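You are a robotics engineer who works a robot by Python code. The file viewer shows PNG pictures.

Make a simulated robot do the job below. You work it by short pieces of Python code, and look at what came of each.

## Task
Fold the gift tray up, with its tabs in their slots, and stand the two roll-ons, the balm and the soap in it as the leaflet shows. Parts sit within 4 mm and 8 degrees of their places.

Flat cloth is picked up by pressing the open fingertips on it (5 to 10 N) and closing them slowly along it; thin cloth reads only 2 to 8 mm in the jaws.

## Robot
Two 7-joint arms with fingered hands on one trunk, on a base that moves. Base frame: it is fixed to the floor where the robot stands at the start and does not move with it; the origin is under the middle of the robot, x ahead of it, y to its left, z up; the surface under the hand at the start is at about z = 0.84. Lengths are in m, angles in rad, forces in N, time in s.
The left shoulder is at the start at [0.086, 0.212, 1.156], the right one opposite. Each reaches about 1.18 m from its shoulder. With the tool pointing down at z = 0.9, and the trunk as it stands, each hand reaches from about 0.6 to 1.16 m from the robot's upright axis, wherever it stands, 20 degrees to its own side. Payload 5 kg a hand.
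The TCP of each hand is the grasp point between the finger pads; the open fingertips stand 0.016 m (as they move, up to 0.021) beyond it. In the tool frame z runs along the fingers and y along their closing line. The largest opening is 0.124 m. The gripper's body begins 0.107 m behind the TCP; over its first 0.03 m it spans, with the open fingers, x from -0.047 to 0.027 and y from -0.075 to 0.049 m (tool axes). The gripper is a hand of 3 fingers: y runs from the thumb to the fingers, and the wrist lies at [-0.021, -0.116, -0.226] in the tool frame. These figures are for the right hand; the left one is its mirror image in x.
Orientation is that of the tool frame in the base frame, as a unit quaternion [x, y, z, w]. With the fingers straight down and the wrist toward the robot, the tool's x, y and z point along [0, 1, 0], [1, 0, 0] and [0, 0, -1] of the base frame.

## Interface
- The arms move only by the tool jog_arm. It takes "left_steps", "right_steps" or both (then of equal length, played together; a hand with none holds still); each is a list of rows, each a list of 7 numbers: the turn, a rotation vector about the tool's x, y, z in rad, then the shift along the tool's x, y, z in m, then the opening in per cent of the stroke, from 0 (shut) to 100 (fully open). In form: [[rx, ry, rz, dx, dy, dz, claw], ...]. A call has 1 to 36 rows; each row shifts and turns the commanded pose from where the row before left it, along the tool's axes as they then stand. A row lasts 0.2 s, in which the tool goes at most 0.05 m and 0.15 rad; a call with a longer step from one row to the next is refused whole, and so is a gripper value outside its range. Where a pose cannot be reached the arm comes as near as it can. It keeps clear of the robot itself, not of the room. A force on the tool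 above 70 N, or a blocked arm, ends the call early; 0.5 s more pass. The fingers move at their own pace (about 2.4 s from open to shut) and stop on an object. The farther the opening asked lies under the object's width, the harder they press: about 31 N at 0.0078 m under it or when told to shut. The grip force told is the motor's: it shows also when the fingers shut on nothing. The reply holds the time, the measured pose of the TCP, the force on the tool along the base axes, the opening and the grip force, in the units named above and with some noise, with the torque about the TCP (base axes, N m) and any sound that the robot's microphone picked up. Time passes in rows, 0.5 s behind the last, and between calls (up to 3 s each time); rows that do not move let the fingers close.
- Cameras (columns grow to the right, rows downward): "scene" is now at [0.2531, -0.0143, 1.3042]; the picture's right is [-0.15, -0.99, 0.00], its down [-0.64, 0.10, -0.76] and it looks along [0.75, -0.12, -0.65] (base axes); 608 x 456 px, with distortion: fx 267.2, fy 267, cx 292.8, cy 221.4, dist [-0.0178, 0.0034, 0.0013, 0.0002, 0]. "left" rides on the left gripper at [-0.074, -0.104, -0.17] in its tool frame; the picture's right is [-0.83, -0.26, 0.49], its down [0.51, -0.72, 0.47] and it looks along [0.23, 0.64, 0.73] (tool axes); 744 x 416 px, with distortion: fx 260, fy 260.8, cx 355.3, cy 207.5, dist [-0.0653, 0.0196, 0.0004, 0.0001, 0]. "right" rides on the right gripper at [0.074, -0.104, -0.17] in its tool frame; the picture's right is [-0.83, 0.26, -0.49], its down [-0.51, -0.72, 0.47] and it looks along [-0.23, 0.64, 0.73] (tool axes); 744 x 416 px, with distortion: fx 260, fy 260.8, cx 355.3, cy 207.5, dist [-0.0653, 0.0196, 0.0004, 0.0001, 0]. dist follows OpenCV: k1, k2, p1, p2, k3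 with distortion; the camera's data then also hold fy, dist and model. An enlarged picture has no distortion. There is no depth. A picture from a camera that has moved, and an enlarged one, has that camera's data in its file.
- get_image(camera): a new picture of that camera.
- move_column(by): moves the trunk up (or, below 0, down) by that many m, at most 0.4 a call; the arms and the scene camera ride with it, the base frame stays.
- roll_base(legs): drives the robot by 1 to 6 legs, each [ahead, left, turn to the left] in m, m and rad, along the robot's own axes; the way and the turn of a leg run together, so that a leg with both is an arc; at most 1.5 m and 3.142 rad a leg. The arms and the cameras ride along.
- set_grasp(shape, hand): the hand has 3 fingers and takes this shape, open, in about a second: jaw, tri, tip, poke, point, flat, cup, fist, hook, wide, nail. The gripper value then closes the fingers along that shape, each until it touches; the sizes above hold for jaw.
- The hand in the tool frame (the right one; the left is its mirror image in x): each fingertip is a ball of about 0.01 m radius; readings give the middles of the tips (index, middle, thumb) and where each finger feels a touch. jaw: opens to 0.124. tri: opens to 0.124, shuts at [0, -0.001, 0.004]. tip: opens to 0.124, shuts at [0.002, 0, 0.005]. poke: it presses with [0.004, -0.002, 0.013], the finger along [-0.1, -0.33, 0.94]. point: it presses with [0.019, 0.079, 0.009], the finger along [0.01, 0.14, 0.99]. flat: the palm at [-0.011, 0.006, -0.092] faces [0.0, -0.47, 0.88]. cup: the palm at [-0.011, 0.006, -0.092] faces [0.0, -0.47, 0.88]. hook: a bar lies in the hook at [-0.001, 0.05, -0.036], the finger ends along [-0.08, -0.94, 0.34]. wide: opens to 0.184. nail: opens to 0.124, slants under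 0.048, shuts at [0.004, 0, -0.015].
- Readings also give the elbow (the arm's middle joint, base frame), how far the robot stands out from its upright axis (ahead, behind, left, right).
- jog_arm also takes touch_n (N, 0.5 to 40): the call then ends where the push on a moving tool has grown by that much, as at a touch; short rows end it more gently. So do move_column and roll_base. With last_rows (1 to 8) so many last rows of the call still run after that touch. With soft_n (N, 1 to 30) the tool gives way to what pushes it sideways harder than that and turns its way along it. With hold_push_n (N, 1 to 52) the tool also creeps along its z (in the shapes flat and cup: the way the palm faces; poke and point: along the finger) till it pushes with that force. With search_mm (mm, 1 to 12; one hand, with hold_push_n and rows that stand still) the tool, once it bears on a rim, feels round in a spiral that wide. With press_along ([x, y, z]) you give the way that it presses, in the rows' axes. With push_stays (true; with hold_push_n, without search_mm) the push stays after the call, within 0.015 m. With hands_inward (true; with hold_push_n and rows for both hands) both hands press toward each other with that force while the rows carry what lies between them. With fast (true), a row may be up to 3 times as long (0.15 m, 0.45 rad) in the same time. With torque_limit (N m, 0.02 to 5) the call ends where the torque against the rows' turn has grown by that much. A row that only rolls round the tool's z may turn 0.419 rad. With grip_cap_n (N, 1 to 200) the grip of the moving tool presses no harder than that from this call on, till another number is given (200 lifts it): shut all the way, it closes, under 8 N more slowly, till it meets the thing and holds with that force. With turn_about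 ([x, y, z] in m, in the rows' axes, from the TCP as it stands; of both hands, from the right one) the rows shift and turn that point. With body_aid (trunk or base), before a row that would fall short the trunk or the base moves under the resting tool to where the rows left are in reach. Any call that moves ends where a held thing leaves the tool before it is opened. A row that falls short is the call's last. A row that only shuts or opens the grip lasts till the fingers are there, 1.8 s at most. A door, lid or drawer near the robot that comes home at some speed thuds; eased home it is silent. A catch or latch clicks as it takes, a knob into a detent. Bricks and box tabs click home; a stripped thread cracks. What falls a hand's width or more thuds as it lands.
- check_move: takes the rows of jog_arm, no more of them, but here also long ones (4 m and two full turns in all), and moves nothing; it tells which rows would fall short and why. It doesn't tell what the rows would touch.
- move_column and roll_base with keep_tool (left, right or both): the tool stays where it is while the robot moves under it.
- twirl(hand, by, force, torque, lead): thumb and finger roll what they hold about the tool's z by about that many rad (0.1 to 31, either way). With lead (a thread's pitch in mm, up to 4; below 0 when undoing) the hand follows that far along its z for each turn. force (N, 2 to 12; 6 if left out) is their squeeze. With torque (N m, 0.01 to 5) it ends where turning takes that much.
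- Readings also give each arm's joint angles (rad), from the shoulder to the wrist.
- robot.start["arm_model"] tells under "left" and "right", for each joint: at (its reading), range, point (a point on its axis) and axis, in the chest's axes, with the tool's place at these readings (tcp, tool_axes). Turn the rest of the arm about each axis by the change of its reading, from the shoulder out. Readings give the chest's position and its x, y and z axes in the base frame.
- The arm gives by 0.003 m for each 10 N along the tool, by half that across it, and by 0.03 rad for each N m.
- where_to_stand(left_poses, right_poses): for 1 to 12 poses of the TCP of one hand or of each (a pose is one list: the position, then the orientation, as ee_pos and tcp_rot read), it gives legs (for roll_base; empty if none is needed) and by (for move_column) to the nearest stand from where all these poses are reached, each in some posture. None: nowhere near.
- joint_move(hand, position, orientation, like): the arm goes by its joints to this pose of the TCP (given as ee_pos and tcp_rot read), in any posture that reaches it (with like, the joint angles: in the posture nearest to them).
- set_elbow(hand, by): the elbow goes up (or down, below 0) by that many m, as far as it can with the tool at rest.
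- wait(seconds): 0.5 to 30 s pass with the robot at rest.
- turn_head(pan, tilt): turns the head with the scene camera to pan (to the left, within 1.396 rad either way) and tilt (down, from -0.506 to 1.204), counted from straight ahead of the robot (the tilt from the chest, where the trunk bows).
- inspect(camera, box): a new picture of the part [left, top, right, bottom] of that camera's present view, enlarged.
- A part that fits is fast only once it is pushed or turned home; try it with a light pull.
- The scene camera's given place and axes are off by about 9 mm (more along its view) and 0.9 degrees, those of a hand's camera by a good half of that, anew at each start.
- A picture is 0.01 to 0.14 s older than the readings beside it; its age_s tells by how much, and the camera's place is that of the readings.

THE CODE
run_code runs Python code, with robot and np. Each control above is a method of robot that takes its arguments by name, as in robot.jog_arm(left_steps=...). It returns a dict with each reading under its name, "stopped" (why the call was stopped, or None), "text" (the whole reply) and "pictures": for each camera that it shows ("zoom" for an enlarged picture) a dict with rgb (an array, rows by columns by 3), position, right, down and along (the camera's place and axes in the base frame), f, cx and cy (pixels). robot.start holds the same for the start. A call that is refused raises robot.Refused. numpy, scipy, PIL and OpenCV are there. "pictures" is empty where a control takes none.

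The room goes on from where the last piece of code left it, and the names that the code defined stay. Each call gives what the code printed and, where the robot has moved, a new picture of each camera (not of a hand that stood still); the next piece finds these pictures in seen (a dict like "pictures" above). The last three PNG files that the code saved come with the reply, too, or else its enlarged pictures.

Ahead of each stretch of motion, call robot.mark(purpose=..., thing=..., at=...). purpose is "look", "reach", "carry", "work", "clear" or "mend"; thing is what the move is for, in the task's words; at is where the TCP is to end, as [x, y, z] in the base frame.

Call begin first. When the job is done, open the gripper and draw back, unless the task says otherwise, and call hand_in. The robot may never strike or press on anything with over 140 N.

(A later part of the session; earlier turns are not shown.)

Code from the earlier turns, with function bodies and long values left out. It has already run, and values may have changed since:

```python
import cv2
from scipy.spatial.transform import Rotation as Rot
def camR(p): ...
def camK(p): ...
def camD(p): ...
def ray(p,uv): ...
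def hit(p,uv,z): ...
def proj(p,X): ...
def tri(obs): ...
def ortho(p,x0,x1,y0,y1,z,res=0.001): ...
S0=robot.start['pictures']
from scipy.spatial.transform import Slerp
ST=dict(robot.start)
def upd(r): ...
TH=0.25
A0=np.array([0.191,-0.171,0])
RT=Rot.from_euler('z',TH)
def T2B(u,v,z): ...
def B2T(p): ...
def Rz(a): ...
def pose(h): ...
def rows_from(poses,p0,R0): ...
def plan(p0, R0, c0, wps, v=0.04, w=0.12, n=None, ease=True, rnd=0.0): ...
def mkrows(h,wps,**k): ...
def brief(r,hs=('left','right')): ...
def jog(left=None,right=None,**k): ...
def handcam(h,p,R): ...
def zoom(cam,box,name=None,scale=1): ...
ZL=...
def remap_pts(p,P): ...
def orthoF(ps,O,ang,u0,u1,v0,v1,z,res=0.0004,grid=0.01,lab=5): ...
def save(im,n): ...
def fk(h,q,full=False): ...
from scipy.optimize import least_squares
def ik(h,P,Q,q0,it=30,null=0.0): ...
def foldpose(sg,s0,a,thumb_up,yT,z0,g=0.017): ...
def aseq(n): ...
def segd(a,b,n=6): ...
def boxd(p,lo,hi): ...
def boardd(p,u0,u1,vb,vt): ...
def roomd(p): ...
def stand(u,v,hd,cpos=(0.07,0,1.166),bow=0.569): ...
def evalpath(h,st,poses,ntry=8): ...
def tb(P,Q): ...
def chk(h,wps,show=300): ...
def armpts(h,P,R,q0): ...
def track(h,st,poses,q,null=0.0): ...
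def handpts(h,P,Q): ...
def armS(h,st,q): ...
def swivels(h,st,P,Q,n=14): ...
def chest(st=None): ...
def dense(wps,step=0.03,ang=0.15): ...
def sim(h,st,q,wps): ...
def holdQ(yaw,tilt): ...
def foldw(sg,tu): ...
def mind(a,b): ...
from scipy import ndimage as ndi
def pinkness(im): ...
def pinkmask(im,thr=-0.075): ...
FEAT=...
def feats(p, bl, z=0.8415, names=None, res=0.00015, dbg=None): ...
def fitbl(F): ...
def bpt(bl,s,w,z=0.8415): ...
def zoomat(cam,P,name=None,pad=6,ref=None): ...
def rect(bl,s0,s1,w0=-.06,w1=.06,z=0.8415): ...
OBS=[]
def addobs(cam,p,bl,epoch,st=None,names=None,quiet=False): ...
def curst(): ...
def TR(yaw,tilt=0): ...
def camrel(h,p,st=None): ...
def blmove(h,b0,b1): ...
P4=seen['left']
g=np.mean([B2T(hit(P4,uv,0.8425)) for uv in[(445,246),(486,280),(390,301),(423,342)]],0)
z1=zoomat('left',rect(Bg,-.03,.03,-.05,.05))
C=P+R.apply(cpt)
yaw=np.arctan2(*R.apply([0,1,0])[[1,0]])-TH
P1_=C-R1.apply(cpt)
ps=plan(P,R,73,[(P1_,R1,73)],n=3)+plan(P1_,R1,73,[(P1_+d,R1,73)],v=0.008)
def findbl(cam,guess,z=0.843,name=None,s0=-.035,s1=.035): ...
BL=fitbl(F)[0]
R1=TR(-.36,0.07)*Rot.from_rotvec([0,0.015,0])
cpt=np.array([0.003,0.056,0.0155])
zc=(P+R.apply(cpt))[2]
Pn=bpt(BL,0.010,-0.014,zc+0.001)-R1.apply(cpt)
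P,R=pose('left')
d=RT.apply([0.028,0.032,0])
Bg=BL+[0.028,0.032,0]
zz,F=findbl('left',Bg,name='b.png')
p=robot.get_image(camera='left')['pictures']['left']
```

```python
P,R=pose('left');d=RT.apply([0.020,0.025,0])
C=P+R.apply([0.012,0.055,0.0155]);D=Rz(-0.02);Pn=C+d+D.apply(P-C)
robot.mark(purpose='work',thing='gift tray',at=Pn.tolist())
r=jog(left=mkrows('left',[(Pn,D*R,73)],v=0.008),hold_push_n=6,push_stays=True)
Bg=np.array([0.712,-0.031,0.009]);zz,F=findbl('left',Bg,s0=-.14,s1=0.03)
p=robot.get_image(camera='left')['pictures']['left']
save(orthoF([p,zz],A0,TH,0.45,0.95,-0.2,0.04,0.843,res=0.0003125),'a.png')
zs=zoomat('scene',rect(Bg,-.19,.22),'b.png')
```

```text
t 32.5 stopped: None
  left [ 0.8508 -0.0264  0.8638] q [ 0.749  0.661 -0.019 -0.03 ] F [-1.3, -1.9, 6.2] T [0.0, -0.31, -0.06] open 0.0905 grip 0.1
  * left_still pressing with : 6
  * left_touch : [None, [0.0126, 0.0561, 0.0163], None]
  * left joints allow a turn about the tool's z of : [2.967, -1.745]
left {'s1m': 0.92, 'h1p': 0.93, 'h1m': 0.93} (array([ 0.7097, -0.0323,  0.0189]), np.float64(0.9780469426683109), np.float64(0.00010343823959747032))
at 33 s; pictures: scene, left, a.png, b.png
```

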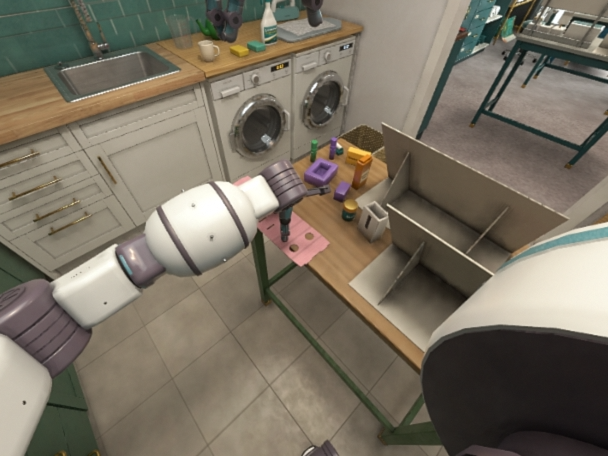

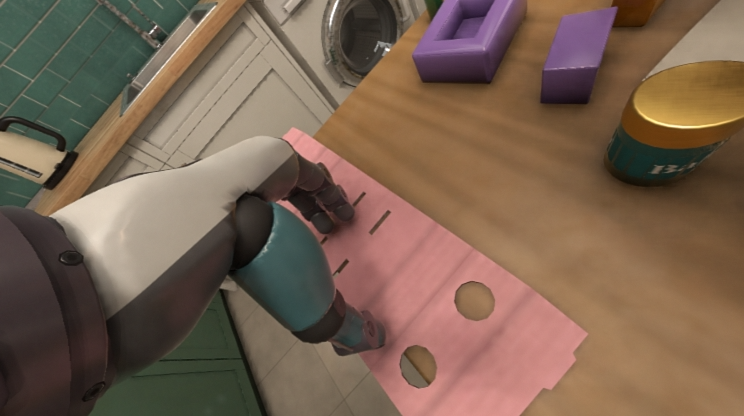

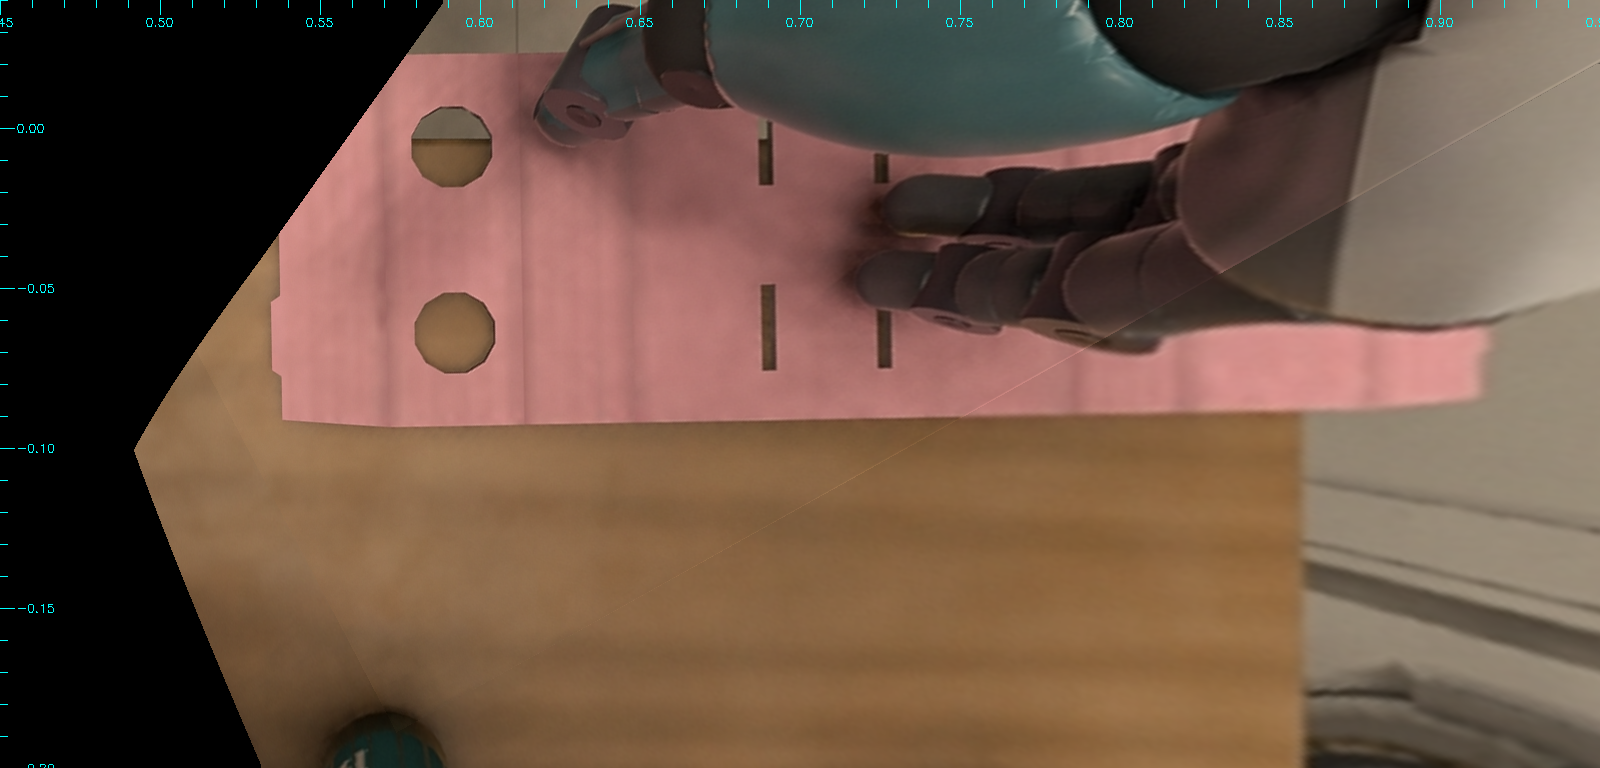

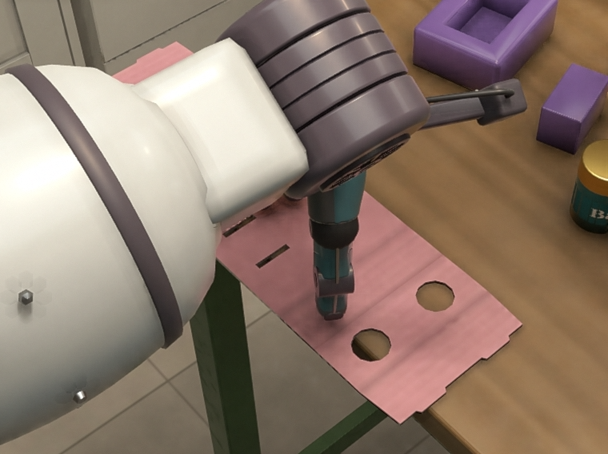

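```python
BL=fitbl(F)[0];addobs('left',zz,BL,2)
ZF1=zoom('left',[290,165,380,245]);STF1=dict(ST)
P,R=pose('left')
def fpose(sg,a,bl=None,wT=0.050,g=0.017,z0=0.8425,ds=0.0):
    bl=BL if bl is None else bl
    p,Q=foldpose(sg,HS[sg]+ds,a,True,wT,z0,g);D=Rz(TH+bl[2])
    return T2B(bl[0],bl[1],0)+D.apply(p),D*Rot.from_matrix(Q)
HS={1:0.0816,-1:-0.0621}
WG={1:dict(L=(0.036,0.0622,0.034)),-1:dict(L=(0.036,0.0443,0.034))}
pre=fpose(1,[0,0,0],wT=0.105)
sl=Slerp([0,1],Rot.concatenate([R,pre[1]]))
mid=(T2B(0.775,0.045,0.955),sl(0.35))
st=curst()
s=sim('left',st,ST['left_joint angles'],[(B2T(x[0]),(RT.inv()*x[1]).as_matrix()) for x in(mid,pre)]);print(s['e'],s['cl'],s['mg'],s['q'][-1])
robot.mark(purpose='reach',thing='gift tray wing',at=pre[0].tolist())
r=jog(left=mkrows('left',[(P+[0,0,0.035],R,73),(mid[0],mid[1],73)],v=0.03,rnd=1))
```

```text
left {'s1m': np.float64(0.93), 'h1p': np.float64(0.94), 'h1m': np.float64(0.94)} (array([ 0.7102, -0.0322,  0.0189]), np.float64(0.9855772698236177), np.float64(9.833776476878938e-05))
2.289798467330397e-06 0.24909253228950778 0.4459908420408629 [ 0.9936  0.0931 -0.5828  1.1458  1.1973 -1.1534  2.0553]
t 35.1 stopped: None
  left [0.932  0.0639 0.9493] q [ 0.516  0.795 -0.319  0.012] F [-0.8, 0.4, 0.4] T [-0.02, -0.02, 0.0] open 0.0906 grip 0.1
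  * left joints allow a turn about the tool's z of : [2.967, -2.094]
at 35 s; pictures: scene, left, 122_zoom.png
```

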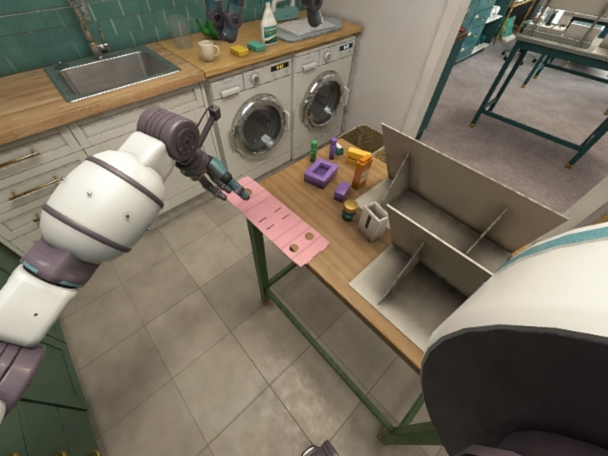

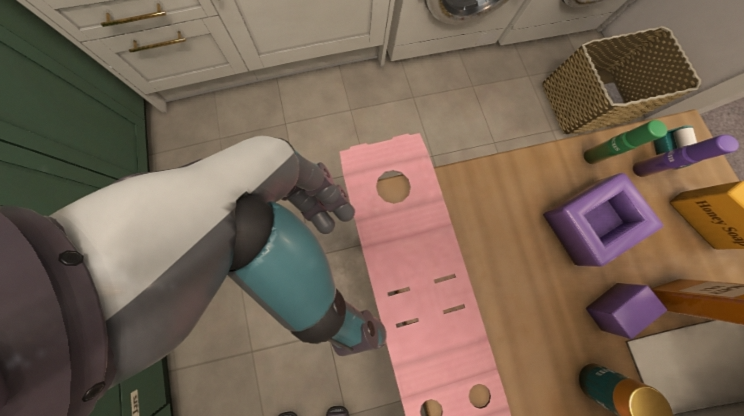

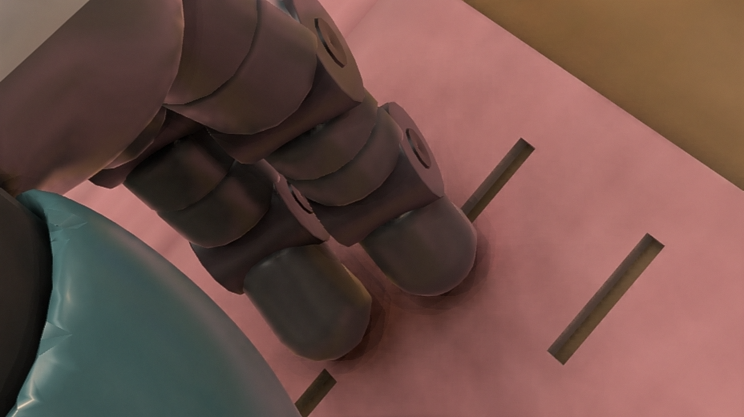

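```python
P5=seen['left'];ST5=dict(ST)
import inspect as _i
def feats(p,bl,z=0.843,names=None,res=0.00015,dbg=None):
    out={};O=T2B(bl[0],bl[1],0);ang=TH+bl[2]
    for k,(s,w) in FEAT.items():
        if names and k not in names:continue
        hs,hw=(0.017,0.028) if k[0]=='s' else ((0.028,0.028) if k!='h2' else (0.037,0.037))
        im=orthoF([p],O,ang,s-hs,s+hs,w-hw,w+hw,z,res=res,grid=0)
        f=cv2.GaussianBlur(im,(0,0),1.0).astype(float);m=pinkmask(im)
        if m.mean()<0.2:continue
        sc=f[...,0]+0.4*f[...,2]
        lab,n=ndi.label(~m);best=None
        exp={'s':0.0275*0.0047,'h':np.pi*(0.0133**2 if k!='h2' else 0.0223**2)}[k[0]]/res**2
        for i in range(1,n+1):
            mm=lab==i
            if mm[0].any() or mm[-1].any() or mm[:,0].any() or mm[:,-1].any():continue
            a=mm.sum()
            if 0.6<a/exp<1.5 and (best is None or abs(np.log(a/exp))<best[0]):best=(abs(np.log(a/exp)),mm)
        if best is None:continue
        mm=best[1];ring=ndi.binary_dilation(mm,iterations=14)&~ndi.binary_dilation(mm,iterations=8)&m
        if ring.sum()<50:continue
        hi=np.median(sc[ring]);lo=np.median(sc[ndi.binary_erosion(mm,iterations=4)])
        m2=ndi.binary_fill_holes(((sc<(hi+lo)/2)&ndi.binary_dilation(mm,iterations=7))|ndi.binary_erosion(mm,iterations=5))
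        yy,xx=np.nonzero(m2)
        X=O+Rz(ang).apply([s-hs+xx.mean()*res,w+hw-yy.mean()*res,z])
        out[k]=(proj(p,X)[0],X,m2.sum()/exp)
    return out
Z5=[zoomat('left',rect(BL,a,b),ref=P5) for a,b in[(-.15,-.05),(-.07,.09),(.07,.225)]]
for zq in Z5:addobs('left',zq,BL,2)
ZI5=[zoom('left',b) for b in([575,105,744,200],[650,165,744,260],[560,350,690,416])]
ZF2=zoom('left',[290,165,380,245]);STF2=dict(ST)
zs5=zoomat('scene',rect(BL,-.19,.22),'b.png');addobs('scene',zs5,BL+[0,0.01,0],2)
zr5=zoomat('right',rect(BL,-.19,.1),'c.png');addobs('right',zr5,BL+[-.002,-.01,0],2)
print(camrel('left',P5))
save(orthoF([P5]+Z5,T2B(BL[0],BL[1],0),TH+BL[2],-.2,.24,-0.08,0.08,0.843,res=0.00025),'a.png')
```

```text
left {'h1m': np.float64(0.96)} 
left {'s1p': np.float64(0.97), 's1m': np.float64(1.0), 's2p': np.float64(0.99), 's2m': np.float64(1.0)} (array([ 0.7093, -0.0335,  0.019 ]), np.float64(0.9922699567661659), np.float64(0.00016799034907810702))
left {'h2': np.float64(0.98)} 
scene {'s1p': np.float64(0.96), 's1m': np.float64(0.98), 's2p': np.float64(0.94), 's2m': np.float64(0.96), 'h1p': np.float64(0.98), 'h1m': np.float64(0.97)} (array([ 0.7101, -0.0212,  0.0199]), np.float64(1.0082727448008233), np.float64(0.0004153567351748463))
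right {'s1p': np.float64(1.05), 's1m': np.float64(1.06), 's2p': np.float64(1.08), 's2m': np.float64(1.07), 'h1p': np.float64(1.02), 'h1m': np.float64(1.03)} (array([ 0.709 , -0.0407,  0.0178]), np.float64(1.031186982350712), np.float64(0.0001716781700316789))
(array([-0.0731, -0.1036, -0.1719]), array([0.2318, 0.6399, 0.7326]))
at 35 s; pictures: b.png, c.png, a.png
```

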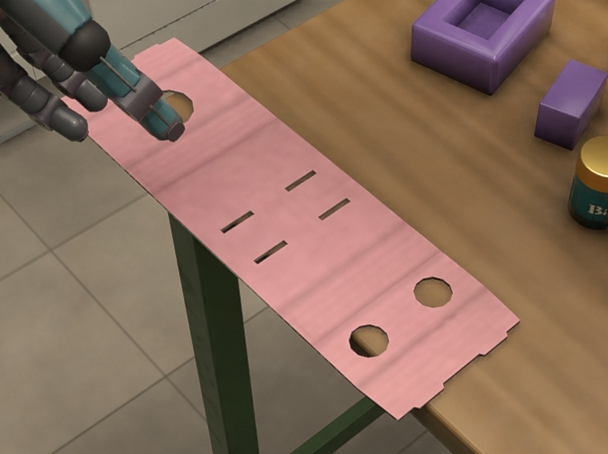

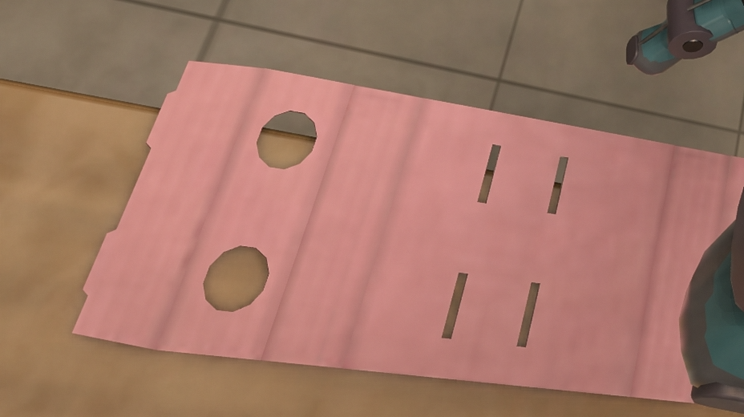

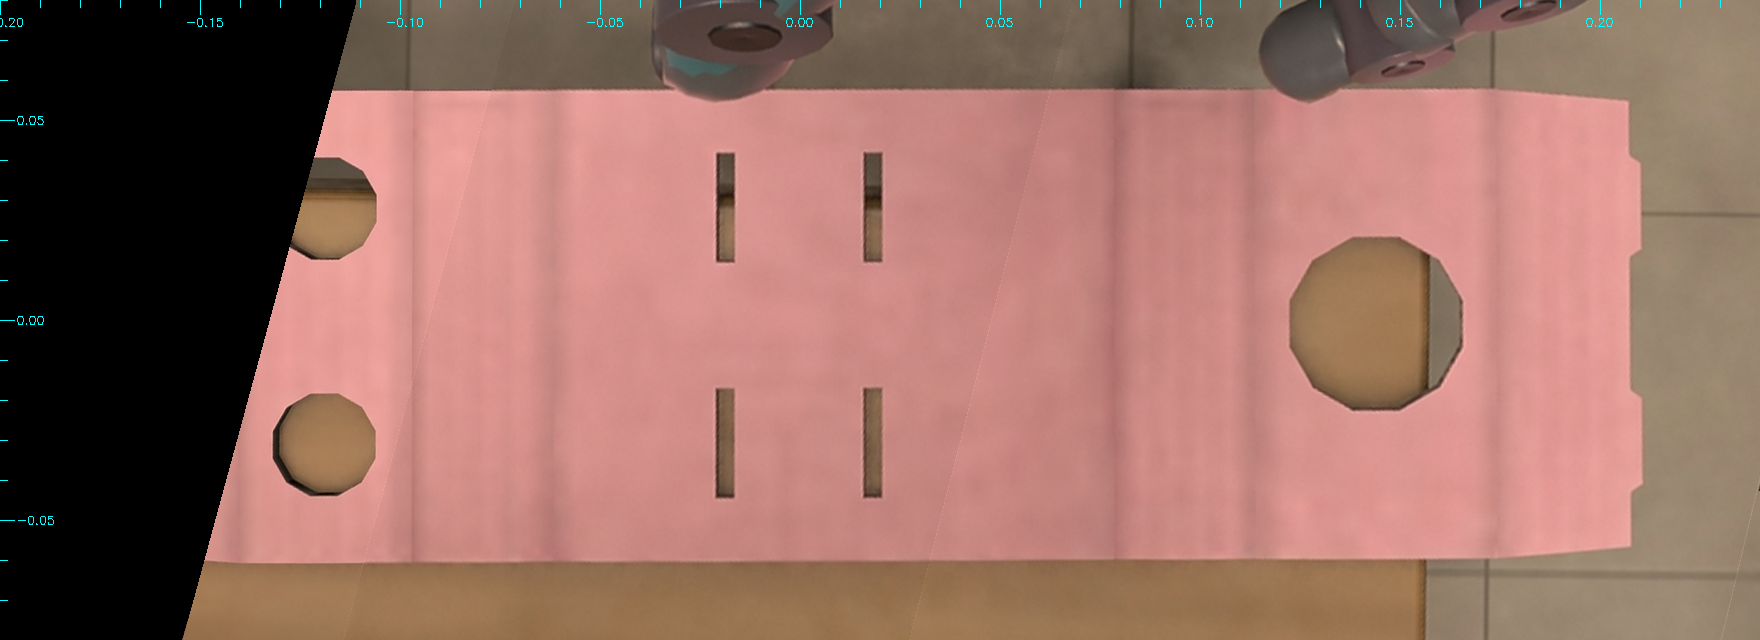

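```python
def sphere_outline(p,X,r,n=48):
    o=np.array(p['position']);d=X-o;L=np.linalg.norm(d);d/=L
    a=np.cross(d,[0.3,0.2,1]);a/=np.linalg.norm(a);b=np.cross(d,a);t=np.linspace(0,2*np.pi,n)
    return proj(p,X-d*r*r/L+r*np.sqrt(1-r*r/L/L)*(np.cos(t)[:,None]*a+np.sin(t)[:,None]*b))
def draw(im,uv,col=(0,255,0),sc=1,closed=False):
    cv2.polylines(im,[np.round((np.array(uv)+0.5)*sc*16-8).astype('i4')],closed,col,1,cv2.LINE_AA,4)
def big(p,sc=2,gain=1.0): return np.clip(cv2.resize(p['rgb'],None,fx=sc,fy=sc,interpolation=cv2.INTER_CUBIC).astype(float)*gain,0,255).astype('u1')
im=big(ZF2,2,1.4);P,R=pose('left');print(ST['left_fingertips'])
for t in ST['left_fingertips']:
    X=P+R.apply(t);draw(im,sphere_outline(ZF2,X,0.011),sc=2);print(proj(ZF2,X))
save(im,'a.png')
zt=zoom('left',[320,290,400,365]);im=big(zt,2,1.4)
for t in ST['left_fingertips']:draw(im,sphere_outline(zt,P+R.apply(t),0.011),sc=2)
save(im,'b.png')
zsf=zoomat('scene',[P+R.apply(t) for t in ST['left_fingertips']],pad=12);im=big(zsf,2,1.2)
for t in ST['left_fingertips']:draw(im,sphere_outline(zsf,P+R.apply(t),0.011),sc=2)
save(im,'c.png')
```

```text
[[-0.0091, 0.0549, 0.0052], [0.0156, 0.0554, 0.0052], [0.0003, -0.0566, 0.0038]]
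[[436.1958 228.763 ]]
[[326.6293 293.7362]]
[[578.8451 881.6515]]
at 35 s; pictures: a.png, b.png, c.png
```

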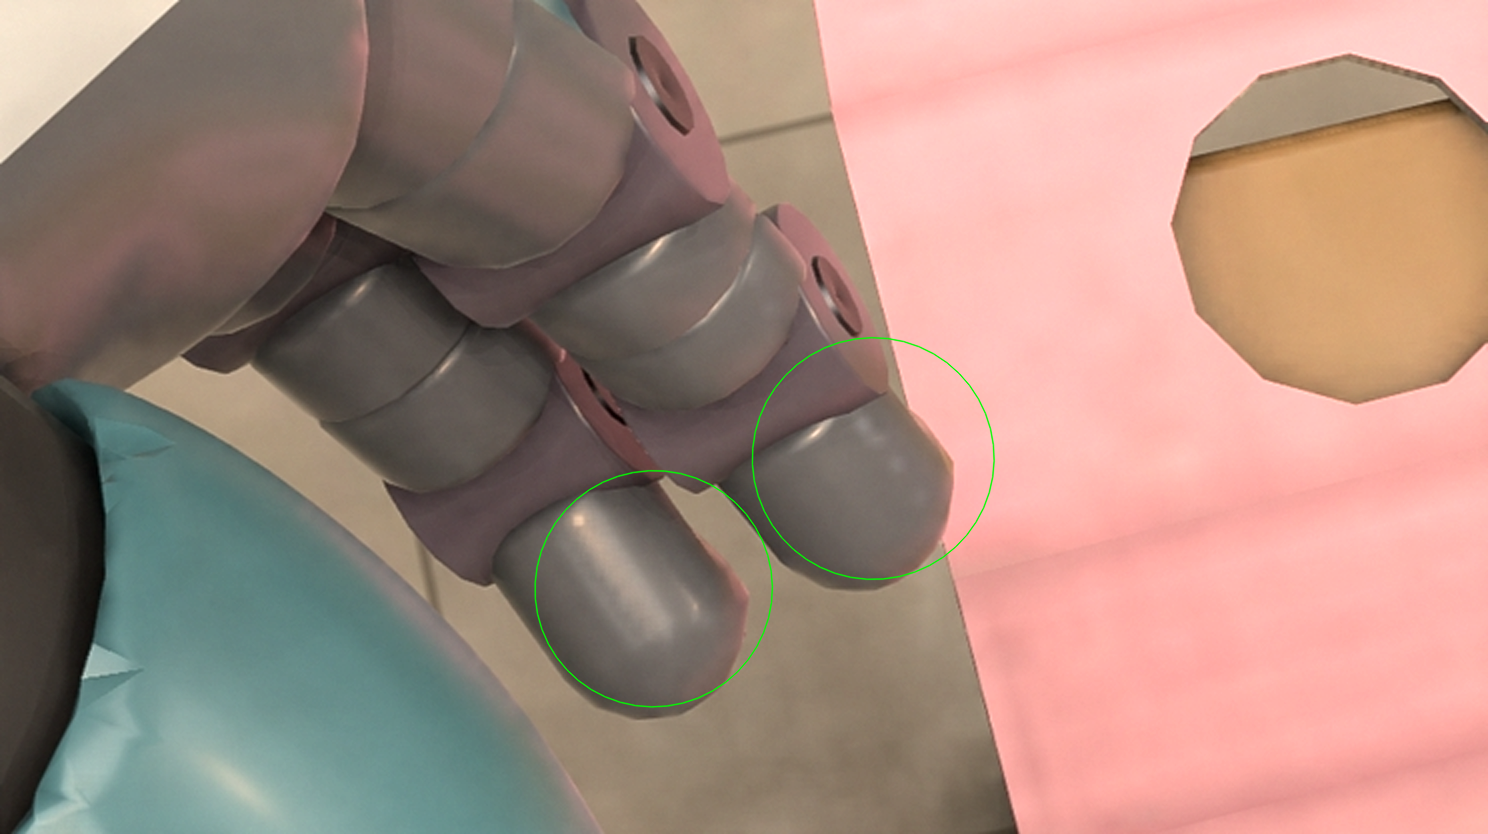

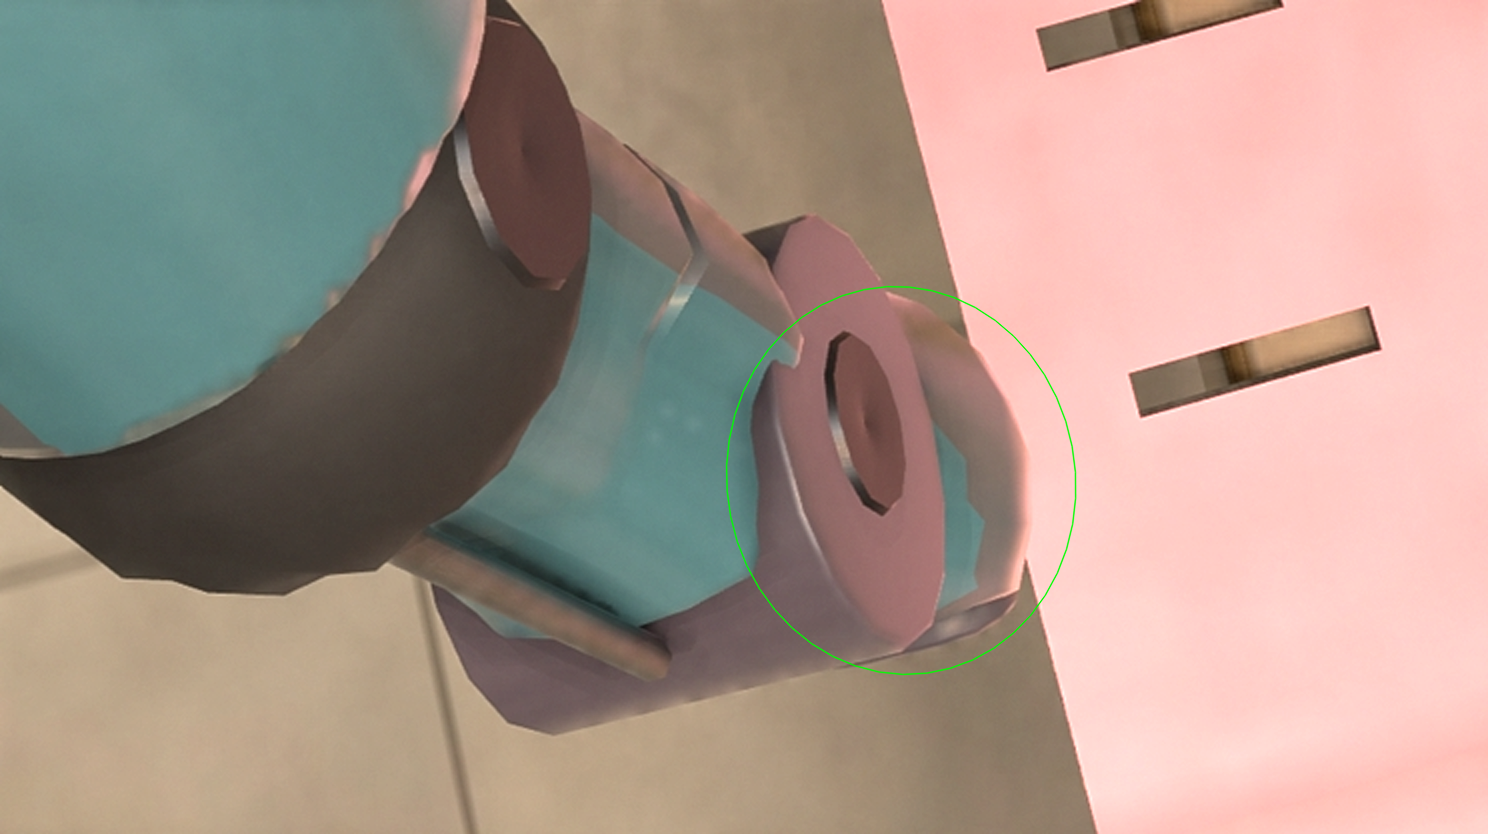

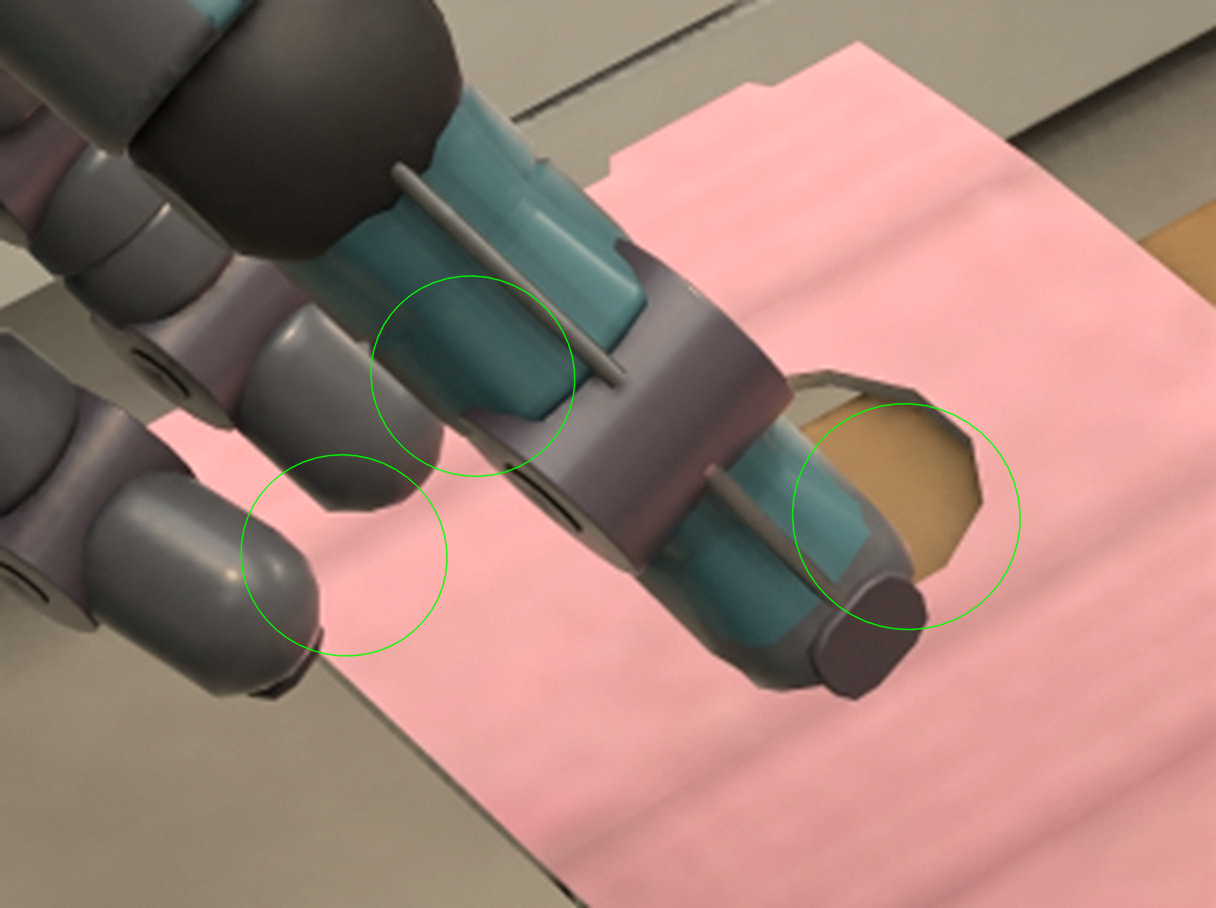

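```python
NOM={}
for h,s in(('left',-1),('right',1)):
    M=np.array([[-0.8305,-0.2629,0.4915],[0.507,-0.7225,0.470],[0.2318,0.6399,0.7326]]) if h=='left' else np.array([[-0.8305,0.2629,-0.4915],[-0.507,-0.7225,0.470],[-0.2318,0.6399,0.7326]])
    NOM[h]=(np.array([0.074*s,-0.104,-0.1705]),Rot.from_matrix(M.T))
FOBS=[]
def addf(cam,p,st,h,uvs,sig=0.0008):
    P,R=np.array(st[h+'_ee_pos']),Rot.from_quat(st[h+'_tcp_rot'])
    o=dict(cam=cam,p={k:v for k,v in p.items() if k!='rgb'},pts=[(P+R.apply(st[h+'_fingertips'][i]),np.array(uv),sig) for i,uv in uvs.items()])
    if cam!='scene':o['tcp']=(np.array(st[cam+'_ee_pos']),Rot.from_quat(st[cam+'_tcp_rot']))
    FOBS.append(o)
addf('left',ZF2,ST,'left',{0:(426,244.5),1:(322,308.5)});addf('left',zt,ST,'left',{2:(435,237)},0.0015)
addf('scene',zsf,ST,'left',{0:(177,212),1:(115,302),2:(405,297)},0.001)
def basepose(o,mode):
    if mode=='tcp' and 'tcp' in o:
        P,R=o['tcp'];t,M=NOM[o['cam']];return P+R.apply(t),R*M
    return np.array(o['p']['position']),Rot.from_matrix(camR(o['p']))
def vkey(o): return (o['cam'],)+tuple(np.round(o['p']['position'],4))
def BA(mode,svt=0.0006,svr=0.0015,verbose=True,extra=None):
    cams=['left','right','scene'];eps=sorted({o['epoch'] for o in OBS});vk=sorted({vkey(o) for o in OBS+FOBS})
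    x0=np.r_[np.zeros(18),0.019,0.030,-0.121,0.148,0.8433]
    for e in eps:x0=np.r_[x0,(0.6185,-0.098,-0.092) if e<2 else (0.71,-0.033,0.019)]
    nv=len(x0);x0=np.r_[x0,np.zeros(6*len(vk))]
    def local(o,uv): return camR(o['p']).T@ray(o['p'],uv)
    pre=[(o,basepose(o,mode),{k:local(o,v[0]) for k,v in o['F'].items()}) for o in OBS]
    pref=[(o,basepose(o,mode),[(X,local(o,uv),s) for X,uv,s in o['pts']]) for o in FOBS]
    def cam(o,bp,x):
        i=cams.index(o['cam']);j=nv+6*vk.index(vkey(o));c=x[6*i:6*i+6]+x[j:j+6]
        return bp[0]+bp[1].apply(c[:3]),bp[1]*Rot.from_rotvec(c[3:])
    def res(x,split=False):
        a,wv,h1,h2,z=x[18:23];M={'s1p':(-a,wv),'s1m':(-a,-wv),'s2p':(a,wv),'s2m':(a,-wv),'h1p':(h1,wv),'h1m':(h1,-wv),'h2':(h2,0)}
        r=[];rf=[]
        for o,bp,D in pre:
            P,R=cam(o,bp,x);b=x[23+3*eps.index(o['epoch']):][:3]
            for k,d in D.items():
                X=R.inv().apply(bpt(b,*M[k],z)-P);r+=list((X-d*(X@d))/0.00015)
        for o,bp,D in pref:
            P,R=cam(o,bp,x)
            for X,d,s in D:
                X=R.inv().apply(X-P);rf+=list((X-d*(X@d))/s)
        pr=list(x[:18]/np.r_[[.004]*3,[.007]*3,[.004]*3,[.007]*3,[.007]*3,[.012]*3])+[(z-0.8433)/0.0007]+list((x[23:26]-x[26:29])/[.003,.003,.003])
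        v=x[nv:]/np.tile([svt]*3+[svr]*3,len(vk))
        if split:return [np.sum(np.square(q)) for q in(r,rf,pr,v)]
        return np.r_[r,rf,pr,v]
    s=least_squares(res,x0,x_scale=0.001);x=s.x;sd=np.sqrt(np.diag(np.linalg.inv(s.jac.T@s.jac)))
    if verbose:
        print(mode,'cost',np.round(res(x,True),1))
        for i,c in enumerate(cams):print(' ',c,x[6*i:6*i+6],'sd',sd[6*i:6*i+6])
        print('  model',x[18:23],sd[18:23]);print('  poses',x[23:nv].reshape(-1,3).tolist(),sd[nv-3:nv])
    return dict(x=x,cal={c:x[6*i:6*i+6] for i,c in enumerate(cams)},bl={e:x[23+3*i:26+3*i] for i,e in enumerate(eps)},view={k:x[nv+6*j:nv+6*j+6] for j,k in enumerate(vk)})
Bg_=BA('given');Bt_=BA('tcp')
```

```text
given cost [39.6  7.5 22.   5.9]
  left [ 0.0031 -0.0026 -0.0074  0.0056 -0.007   0.004 ] sd [0.0007 0.0007 0.0008 0.002  0.0023 0.002 ]
  right [ 0.0008  0.0031  0.0139  0.0005 -0.0047  0.0049] sd [0.0015 0.001  0.0012 0.0015 0.0026 0.0019]
  scene [ 0.0006 -0.0028  0.0025  0.0057  0.0131 -0.0018] sd [0.002  0.0016 0.0014 0.0022 0.0027 0.0021]
  model [ 0.0188  0.03   -0.1204  0.1474  0.8431] [0.     0.0001 0.0002 0.0003 0.0006]
  poses [[0.6169314868660217, -0.1011651421633525, -0.09504568257389695], [0.617409187959643, -0.10183518498026284, -0.09466088299585071], [0.7099070297114136, -0.03593154221176869, 0.016216385654650063]] [0.0005 0.0004 0.0021]
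tcp cost [40.   7.  19.2  7.5]
  left [ 0.0026 -0.0035 -0.0075  0.0029 -0.0073  0.002 ] sd [0.0007 0.0007 0.0008 0.002  0.0023 0.002 ]
  right [ 0.0016  0.0034  0.0121  0.0037 -0.0057  0.0031] sd [0.0015 0.001  0.0012 0.0015 0.0026 0.0019]
  scene [ 0.0014 -0.0029  0.0022  0.0056  0.0127 -0.0041] sd [0.002  0.0016 0.0014 0.0022 0.0027 0.0021]
  model [ 0.0188  0.03   -0.1204  0.1473  0.8433] [0.     0.0001 0.0002 0.0003 0.0006]
  poses [[0.6173850185970136, -0.10241866439327264, -0.09267258640247011], [0.6166401016955861, -0.10205750853547699, -0.0920335300712133], [0.7099283307103849, -0.036281162629991454, 0.018588912833361233]] [0.0005 0.0004 0.0021]
at 35 s; pictures: none, as the robot has not moved
```

```python
CAL=Bt_;BL=CAL['bl'][2].copy();ZT=0.8432
FEAT={'s1p':(-0.0188,0.03),'s1m':(-0.0188,-0.03),'s2p':(0.0188,0.03),'s2m':(0.0188,-0.03),'h1p':(-0.1204,0.03),'h1m':(-0.1204,-0.03),'h2':(0.1473,0)}
def corr(p,cam,st=None,view=True):
    st=st or ST;o=dict(cam=cam,p=p)
    if cam!='scene':o['tcp']=(np.array(st[cam+'_ee_pos']),Rot.from_quat(st[cam+'_tcp_rot']))
    P,R=basepose(o,'tcp');c=CAL['cal'][cam].copy()
    if view:c+=CAL['view'].get(vkey(o),0)
    P2_,R2=P+R.apply(c[:3]),(R*Rot.from_rotvec(c[3:])).as_matrix()
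    q=dict(p);q.update(position=P2_,right=R2[:,0],down=R2[:,1],along=R2[:,2]);return q
from PIL import ImageDraw
views=[([corr(z,'left') for z in[P5]+Z5],CAL['bl'][2]),([corr(zr5,'right')],CAL['bl'][2]),([corr(zs5,'scene')],CAL['bl'][2]),([corr(z,'left',robot.start) for z in(ZL[3],ZL[0],ZL[1],ZL[2])],CAL['bl'][0])]
ims=[]
for ps,b in views:
    im=orthoF(ps,T2B(b[0],b[1],0),TH+b[2],-.19,.23,-0.07,0.07,ZT,res=0.00025,grid=0)
    ims.append(im)
    for (w0,w1) in[(-.052,-.046),(-.012,0.012),(0.046,0.052)]:
        a=im[int((0.07-w1)/.00025):int((0.07-w0)/.00025)].astype(float).mean(0);g=a[:,0]+a[:,2];s=-.19+np.arange(len(g))*.00025
        gs=ndi.gaussian_filter1d(g,3);o=[]
        for c in(-.1425,-.0985,-.0625,.0810,.1165,.178):
            m=np.abs(s-c)<0.005;i=np.nonzero(m)[0][np.argmin((gs-ndi.gaussian_filter1d(g,25))[m])];o.append(s[i])
        pk=(a[:,2]-a[:,1])/(a[:,0]+1)>-0.075;pk&=a[:,0]>1.18*a[:,1];i=np.nonzero(pk)[0]
        print(np.round(o,4),'ends',round(s[i[0]],4),round(s[i[-1]],4))
    a=im[:,int((.19-.04)/.00025)-20:int((.19-.04)/.00025)+20].astype(float).mean(1);pk=((a[:,2]-a[:,1])/(a[:,0]+1)>-0.075)&(a[:,0]>1.18*a[:,1]);i=np.nonzero(pk)[0];print(' width',0.07-i[0]*.00025,0.07-i[-1]*.00025)
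save(np.vstack([orthoF(ps,T2B(b[0],b[1],0),TH+b[2],-.19,.23,-0.07,0.07,ZT,res=0.00025) for ps,b in views[:2]]),'a.png')
```

```text
[-0.1375 -0.0978 -0.0628  0.0807  0.1158  0.178 ] ends -0.1485 0.2122
[-0.1382 -0.0975 -0.0628  0.08    0.1153  0.1788] ends -0.138 0.2122
[-0.1375 -0.0978 -0.0625  0.0812  0.1155  0.1778] ends -0.1222 0.2122
 width 0.060000000000000005 -0.05975
[-0.1422 -0.0978 -0.063   0.0807  0.115   0.1733] ends -0.1762 0.111
[-0.1425 -0.0978 -0.0625  0.0802  0.1118  0.1733] ends -0.1765 0.1365
[-0.1425 -0.098  -0.0628  0.0812  0.1153  0.1733] ends -0.1765 0.1268
 width 0.060000000000000005 -0.05975
[-0.1425 -0.0978 -0.063   0.0807  0.1158  0.1783] ends -0.1765 0.2135
[-0.1425 -0.0978 -0.0625  0.08    0.1193  0.1733] ends -0.1765 0.171
[-0.1425 -0.098  -0.0628  0.0812  0.1158  0.1785] ends -0.1768 0.2138
 width 0.060250000000000005 -0.0595
[-0.1422 -0.0978 -0.0628  0.0805  0.1155  0.178 ] ends -0.17 0.2118
[-0.1425 -0.0978 -0.0622  0.08    0.115   0.1788] ends -0.1762 0.2118
[-0.1417 -0.098  -0.0625  0.0812  0.1153  0.1778] ends -0.1545 0.212
 width 0.059750000000000004 -0.05975
at 35 s; pictures: a.png
```

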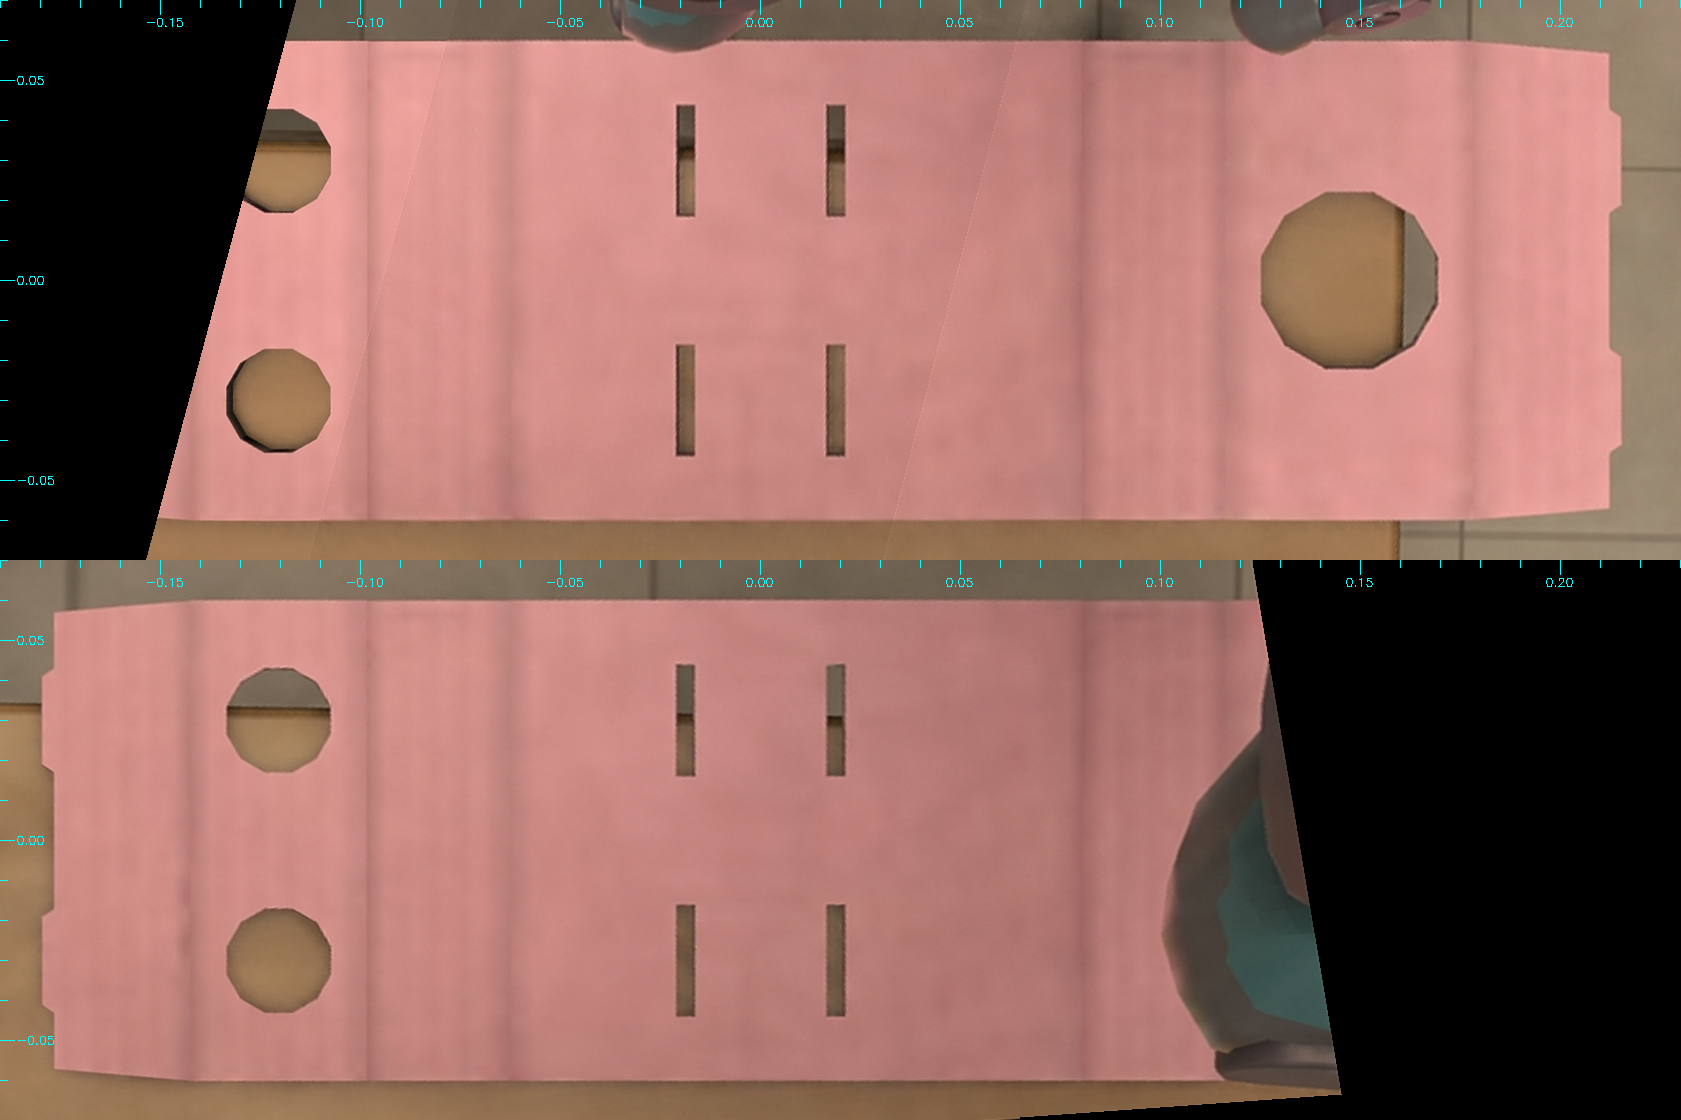

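```python
HS={1:0.0807,-1:-0.0627}
WG={1:dict(L=(0.0351,0.0625,0.034)),-1:dict(L=(0.0351,0.0446,0.034))}
st=curst()
def tipy(c): return 0.01+0.062*c/100
def hpose(s,w,z,yaw,tilt,c,bl=None):
    bl=BL if bl is None else bl
    R=TR(yaw,tilt);return bpt(bl,s,w,z+0.0115)-R.apply([-0.0035,tipy(c),0.005]),R
def T_(x): return (B2T(x[0]),(RT.inv()*x[1]).as_matrix())
for c in(0,40):
  for yaw,tilt in[(0.4,0.15),(0.8,0.15),(0.8,.3),(1.2,.3),(1.2,.4),(1.57,.4),(1.57,.55)]:
    h1=hpose(-0.035,-0.025,ZT,yaw,tilt,c);h2=hpose(0.05,-0.035,ZT+.037,yaw,tilt,c)
    s=sim('right',st,ST['right_joint angles'],[T_((h1[0]+[0,0,.25],h1[1])),T_(h1)])
    s2=sim('right',st,s['q'][-1],[T_((h1[0]+[0,0,.06],h1[1])),T_(h2)])
    hc=roomd(s['A'][-1][1]).min()
    cam=handcam('right',*h1)
    print(c,yaw,tilt,'e %.3f cl %.3f hand %.3f mg %.2f | e %.3f cl %.2f mg %.2f'%(s['e'],s['cl'],hc,s['mg'],s2['e'],s2['cl'],s2['mg']),np.round(proj(cam,[bpt(BL,.0188,.03),bpt(BL,.0188,-.03)])).tolist(),np.round(s['A'][-1][2][[3,5]],2).tolist())
print('wax top far corner',B2T(tri([(corr(S0['right'],'right',robot.start),(286,3)),(corr(S0['scene'],'scene'),(383,114)),(corr(seen['scene'],'scene'),(381,122))])[0]))
print('gift top far corner',B2T(tri([(corr(S0['scene'],'scene'),(337,168)),(corr(seen['scene'],'scene'),(386,205))])[0]))
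```

```text
0 0.4 0.15 e 0.000 cl 0.142 hand 0.122 mg 0.36 | e 0.000 cl 0.15 mg 0.21 [[357.0, 180.0], [395.0, 226.0]] [[0.34, -0.29, 1.42], [0.6, -0.11, 1.1]]
0 0.8 0.15 e 0.000 cl 0.123 hand 0.122 mg 0.34 | e 0.000 cl 0.14 mg 0.33 [[383.0, 191.0], [405.0, 245.0]] [[0.35, -0.29, 1.41], [0.63, -0.14, 1.1]]
0 0.8 0.3 e 0.000 cl 0.154 hand 0.121 mg 0.30 | e 0.000 cl 0.16 mg 0.26 [[389.0, 185.0], [409.0, 242.0]] [[0.39, -0.26, 1.44], [0.65, -0.11, 1.11]]
0 1.2 0.3 e 0.000 cl 0.147 hand 0.121 mg 0.34 | e 0.000 cl 0.16 mg 0.27 [[410.0, 205.0], [411.0, 264.0]] [[0.38, -0.27, 1.41], [0.67, -0.12, 1.11]]
0 1.2 0.4 e 0.000 cl 0.170 hand 0.119 mg 0.28 | e 0.000 cl 0.18 mg 0.21 [[415.0, 203.0], [412.0, 263.0]] [[0.41, -0.25, 1.42], [0.68, -0.09, 1.12]]
0 1.57 0.4 e 0.000 cl 0.170 hand 0.119 mg 0.29 | e 0.000 cl 0.18 mg 0.21 [[427.0, 227.0], [406.0, 283.0]] [[0.41, -0.25, 1.41], [0.69, -0.09, 1.12]]
0 1.57 0.55 e 0.000 cl 0.205 hand 0.115 mg 0.20 | e 0.000 cl 0.21 mg 0.14 [[433.0, 225.0], [407.0, 281.0]] [[0.44, -0.23, 1.43], [0.69, -0.05, 1.12]]
40 0.4 0.15 e 0.000 cl 0.133 hand 0.125 mg 0.36 | e 0.000 cl 0.15 mg 0.31 [[363.0, 165.0], [399.0, 208.0]] [[0.31, -0.3, 1.41], [0.58, -0.12, 1.11]]
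40 0.8 0.15 e 0.000 cl 0.108 hand 0.124 mg 0.35 | e 0.000 cl 0.12 mg 0.36 [[387.0, 176.0], [408.0, 226.0]] [[0.31, -0.3, 1.4], [0.61, -0.16, 1.11]]
40 0.8 0.3 e 0.000 cl 0.141 hand 0.128 mg 0.36 | e 0.000 cl 0.15 mg 0.32 [[393.0, 170.0], [412.0, 223.0]] [[0.36, -0.28, 1.43], [0.64, -0.13, 1.12]]
40 1.2 0.3 e 0.000 cl 0.130 hand 0.128 mg 0.34 | e 0.000 cl 0.14 mg 0.31 [[413.0, 189.0], [414.0, 243.0]] [[0.36, -0.28, 1.41], [0.66, -0.14, 1.12]]
40 1.2 0.4 e 0.000 cl 0.156 hand 0.129 mg 0.33 | e 0.000 cl 0.17 mg 0.25 [[417.0, 186.0], [415.0, 242.0]] [[0.38, -0.27, 1.42], [0.67, -0.11, 1.13]]
40 1.57 0.4 e 0.000 cl 0.157 hand 0.129 mg 0.33 | e 0.000 cl 0.17 mg 0.24 [[429.0, 209.0], [410.0, 261.0]] [[0.39, -0.27, 1.41], [0.69, -0.11, 1.13]]
40 1.57 0.55 e 0.000 cl 0.193 hand 0.128 mg 0.24 | e 0.000 cl 0.20 mg 0.17 [[435.0, 207.0], [410.0, 259.0]] [[0.42, -0.24, 1.43], [0.69, -0.07, 1.13]]
wax top far corner [ 0.5994 -0.3114  1.1042]
gift top far corner [ 0.4198 -0.0828  1.0997]
at 35 s; pictures: none, as the robot has not moved
```

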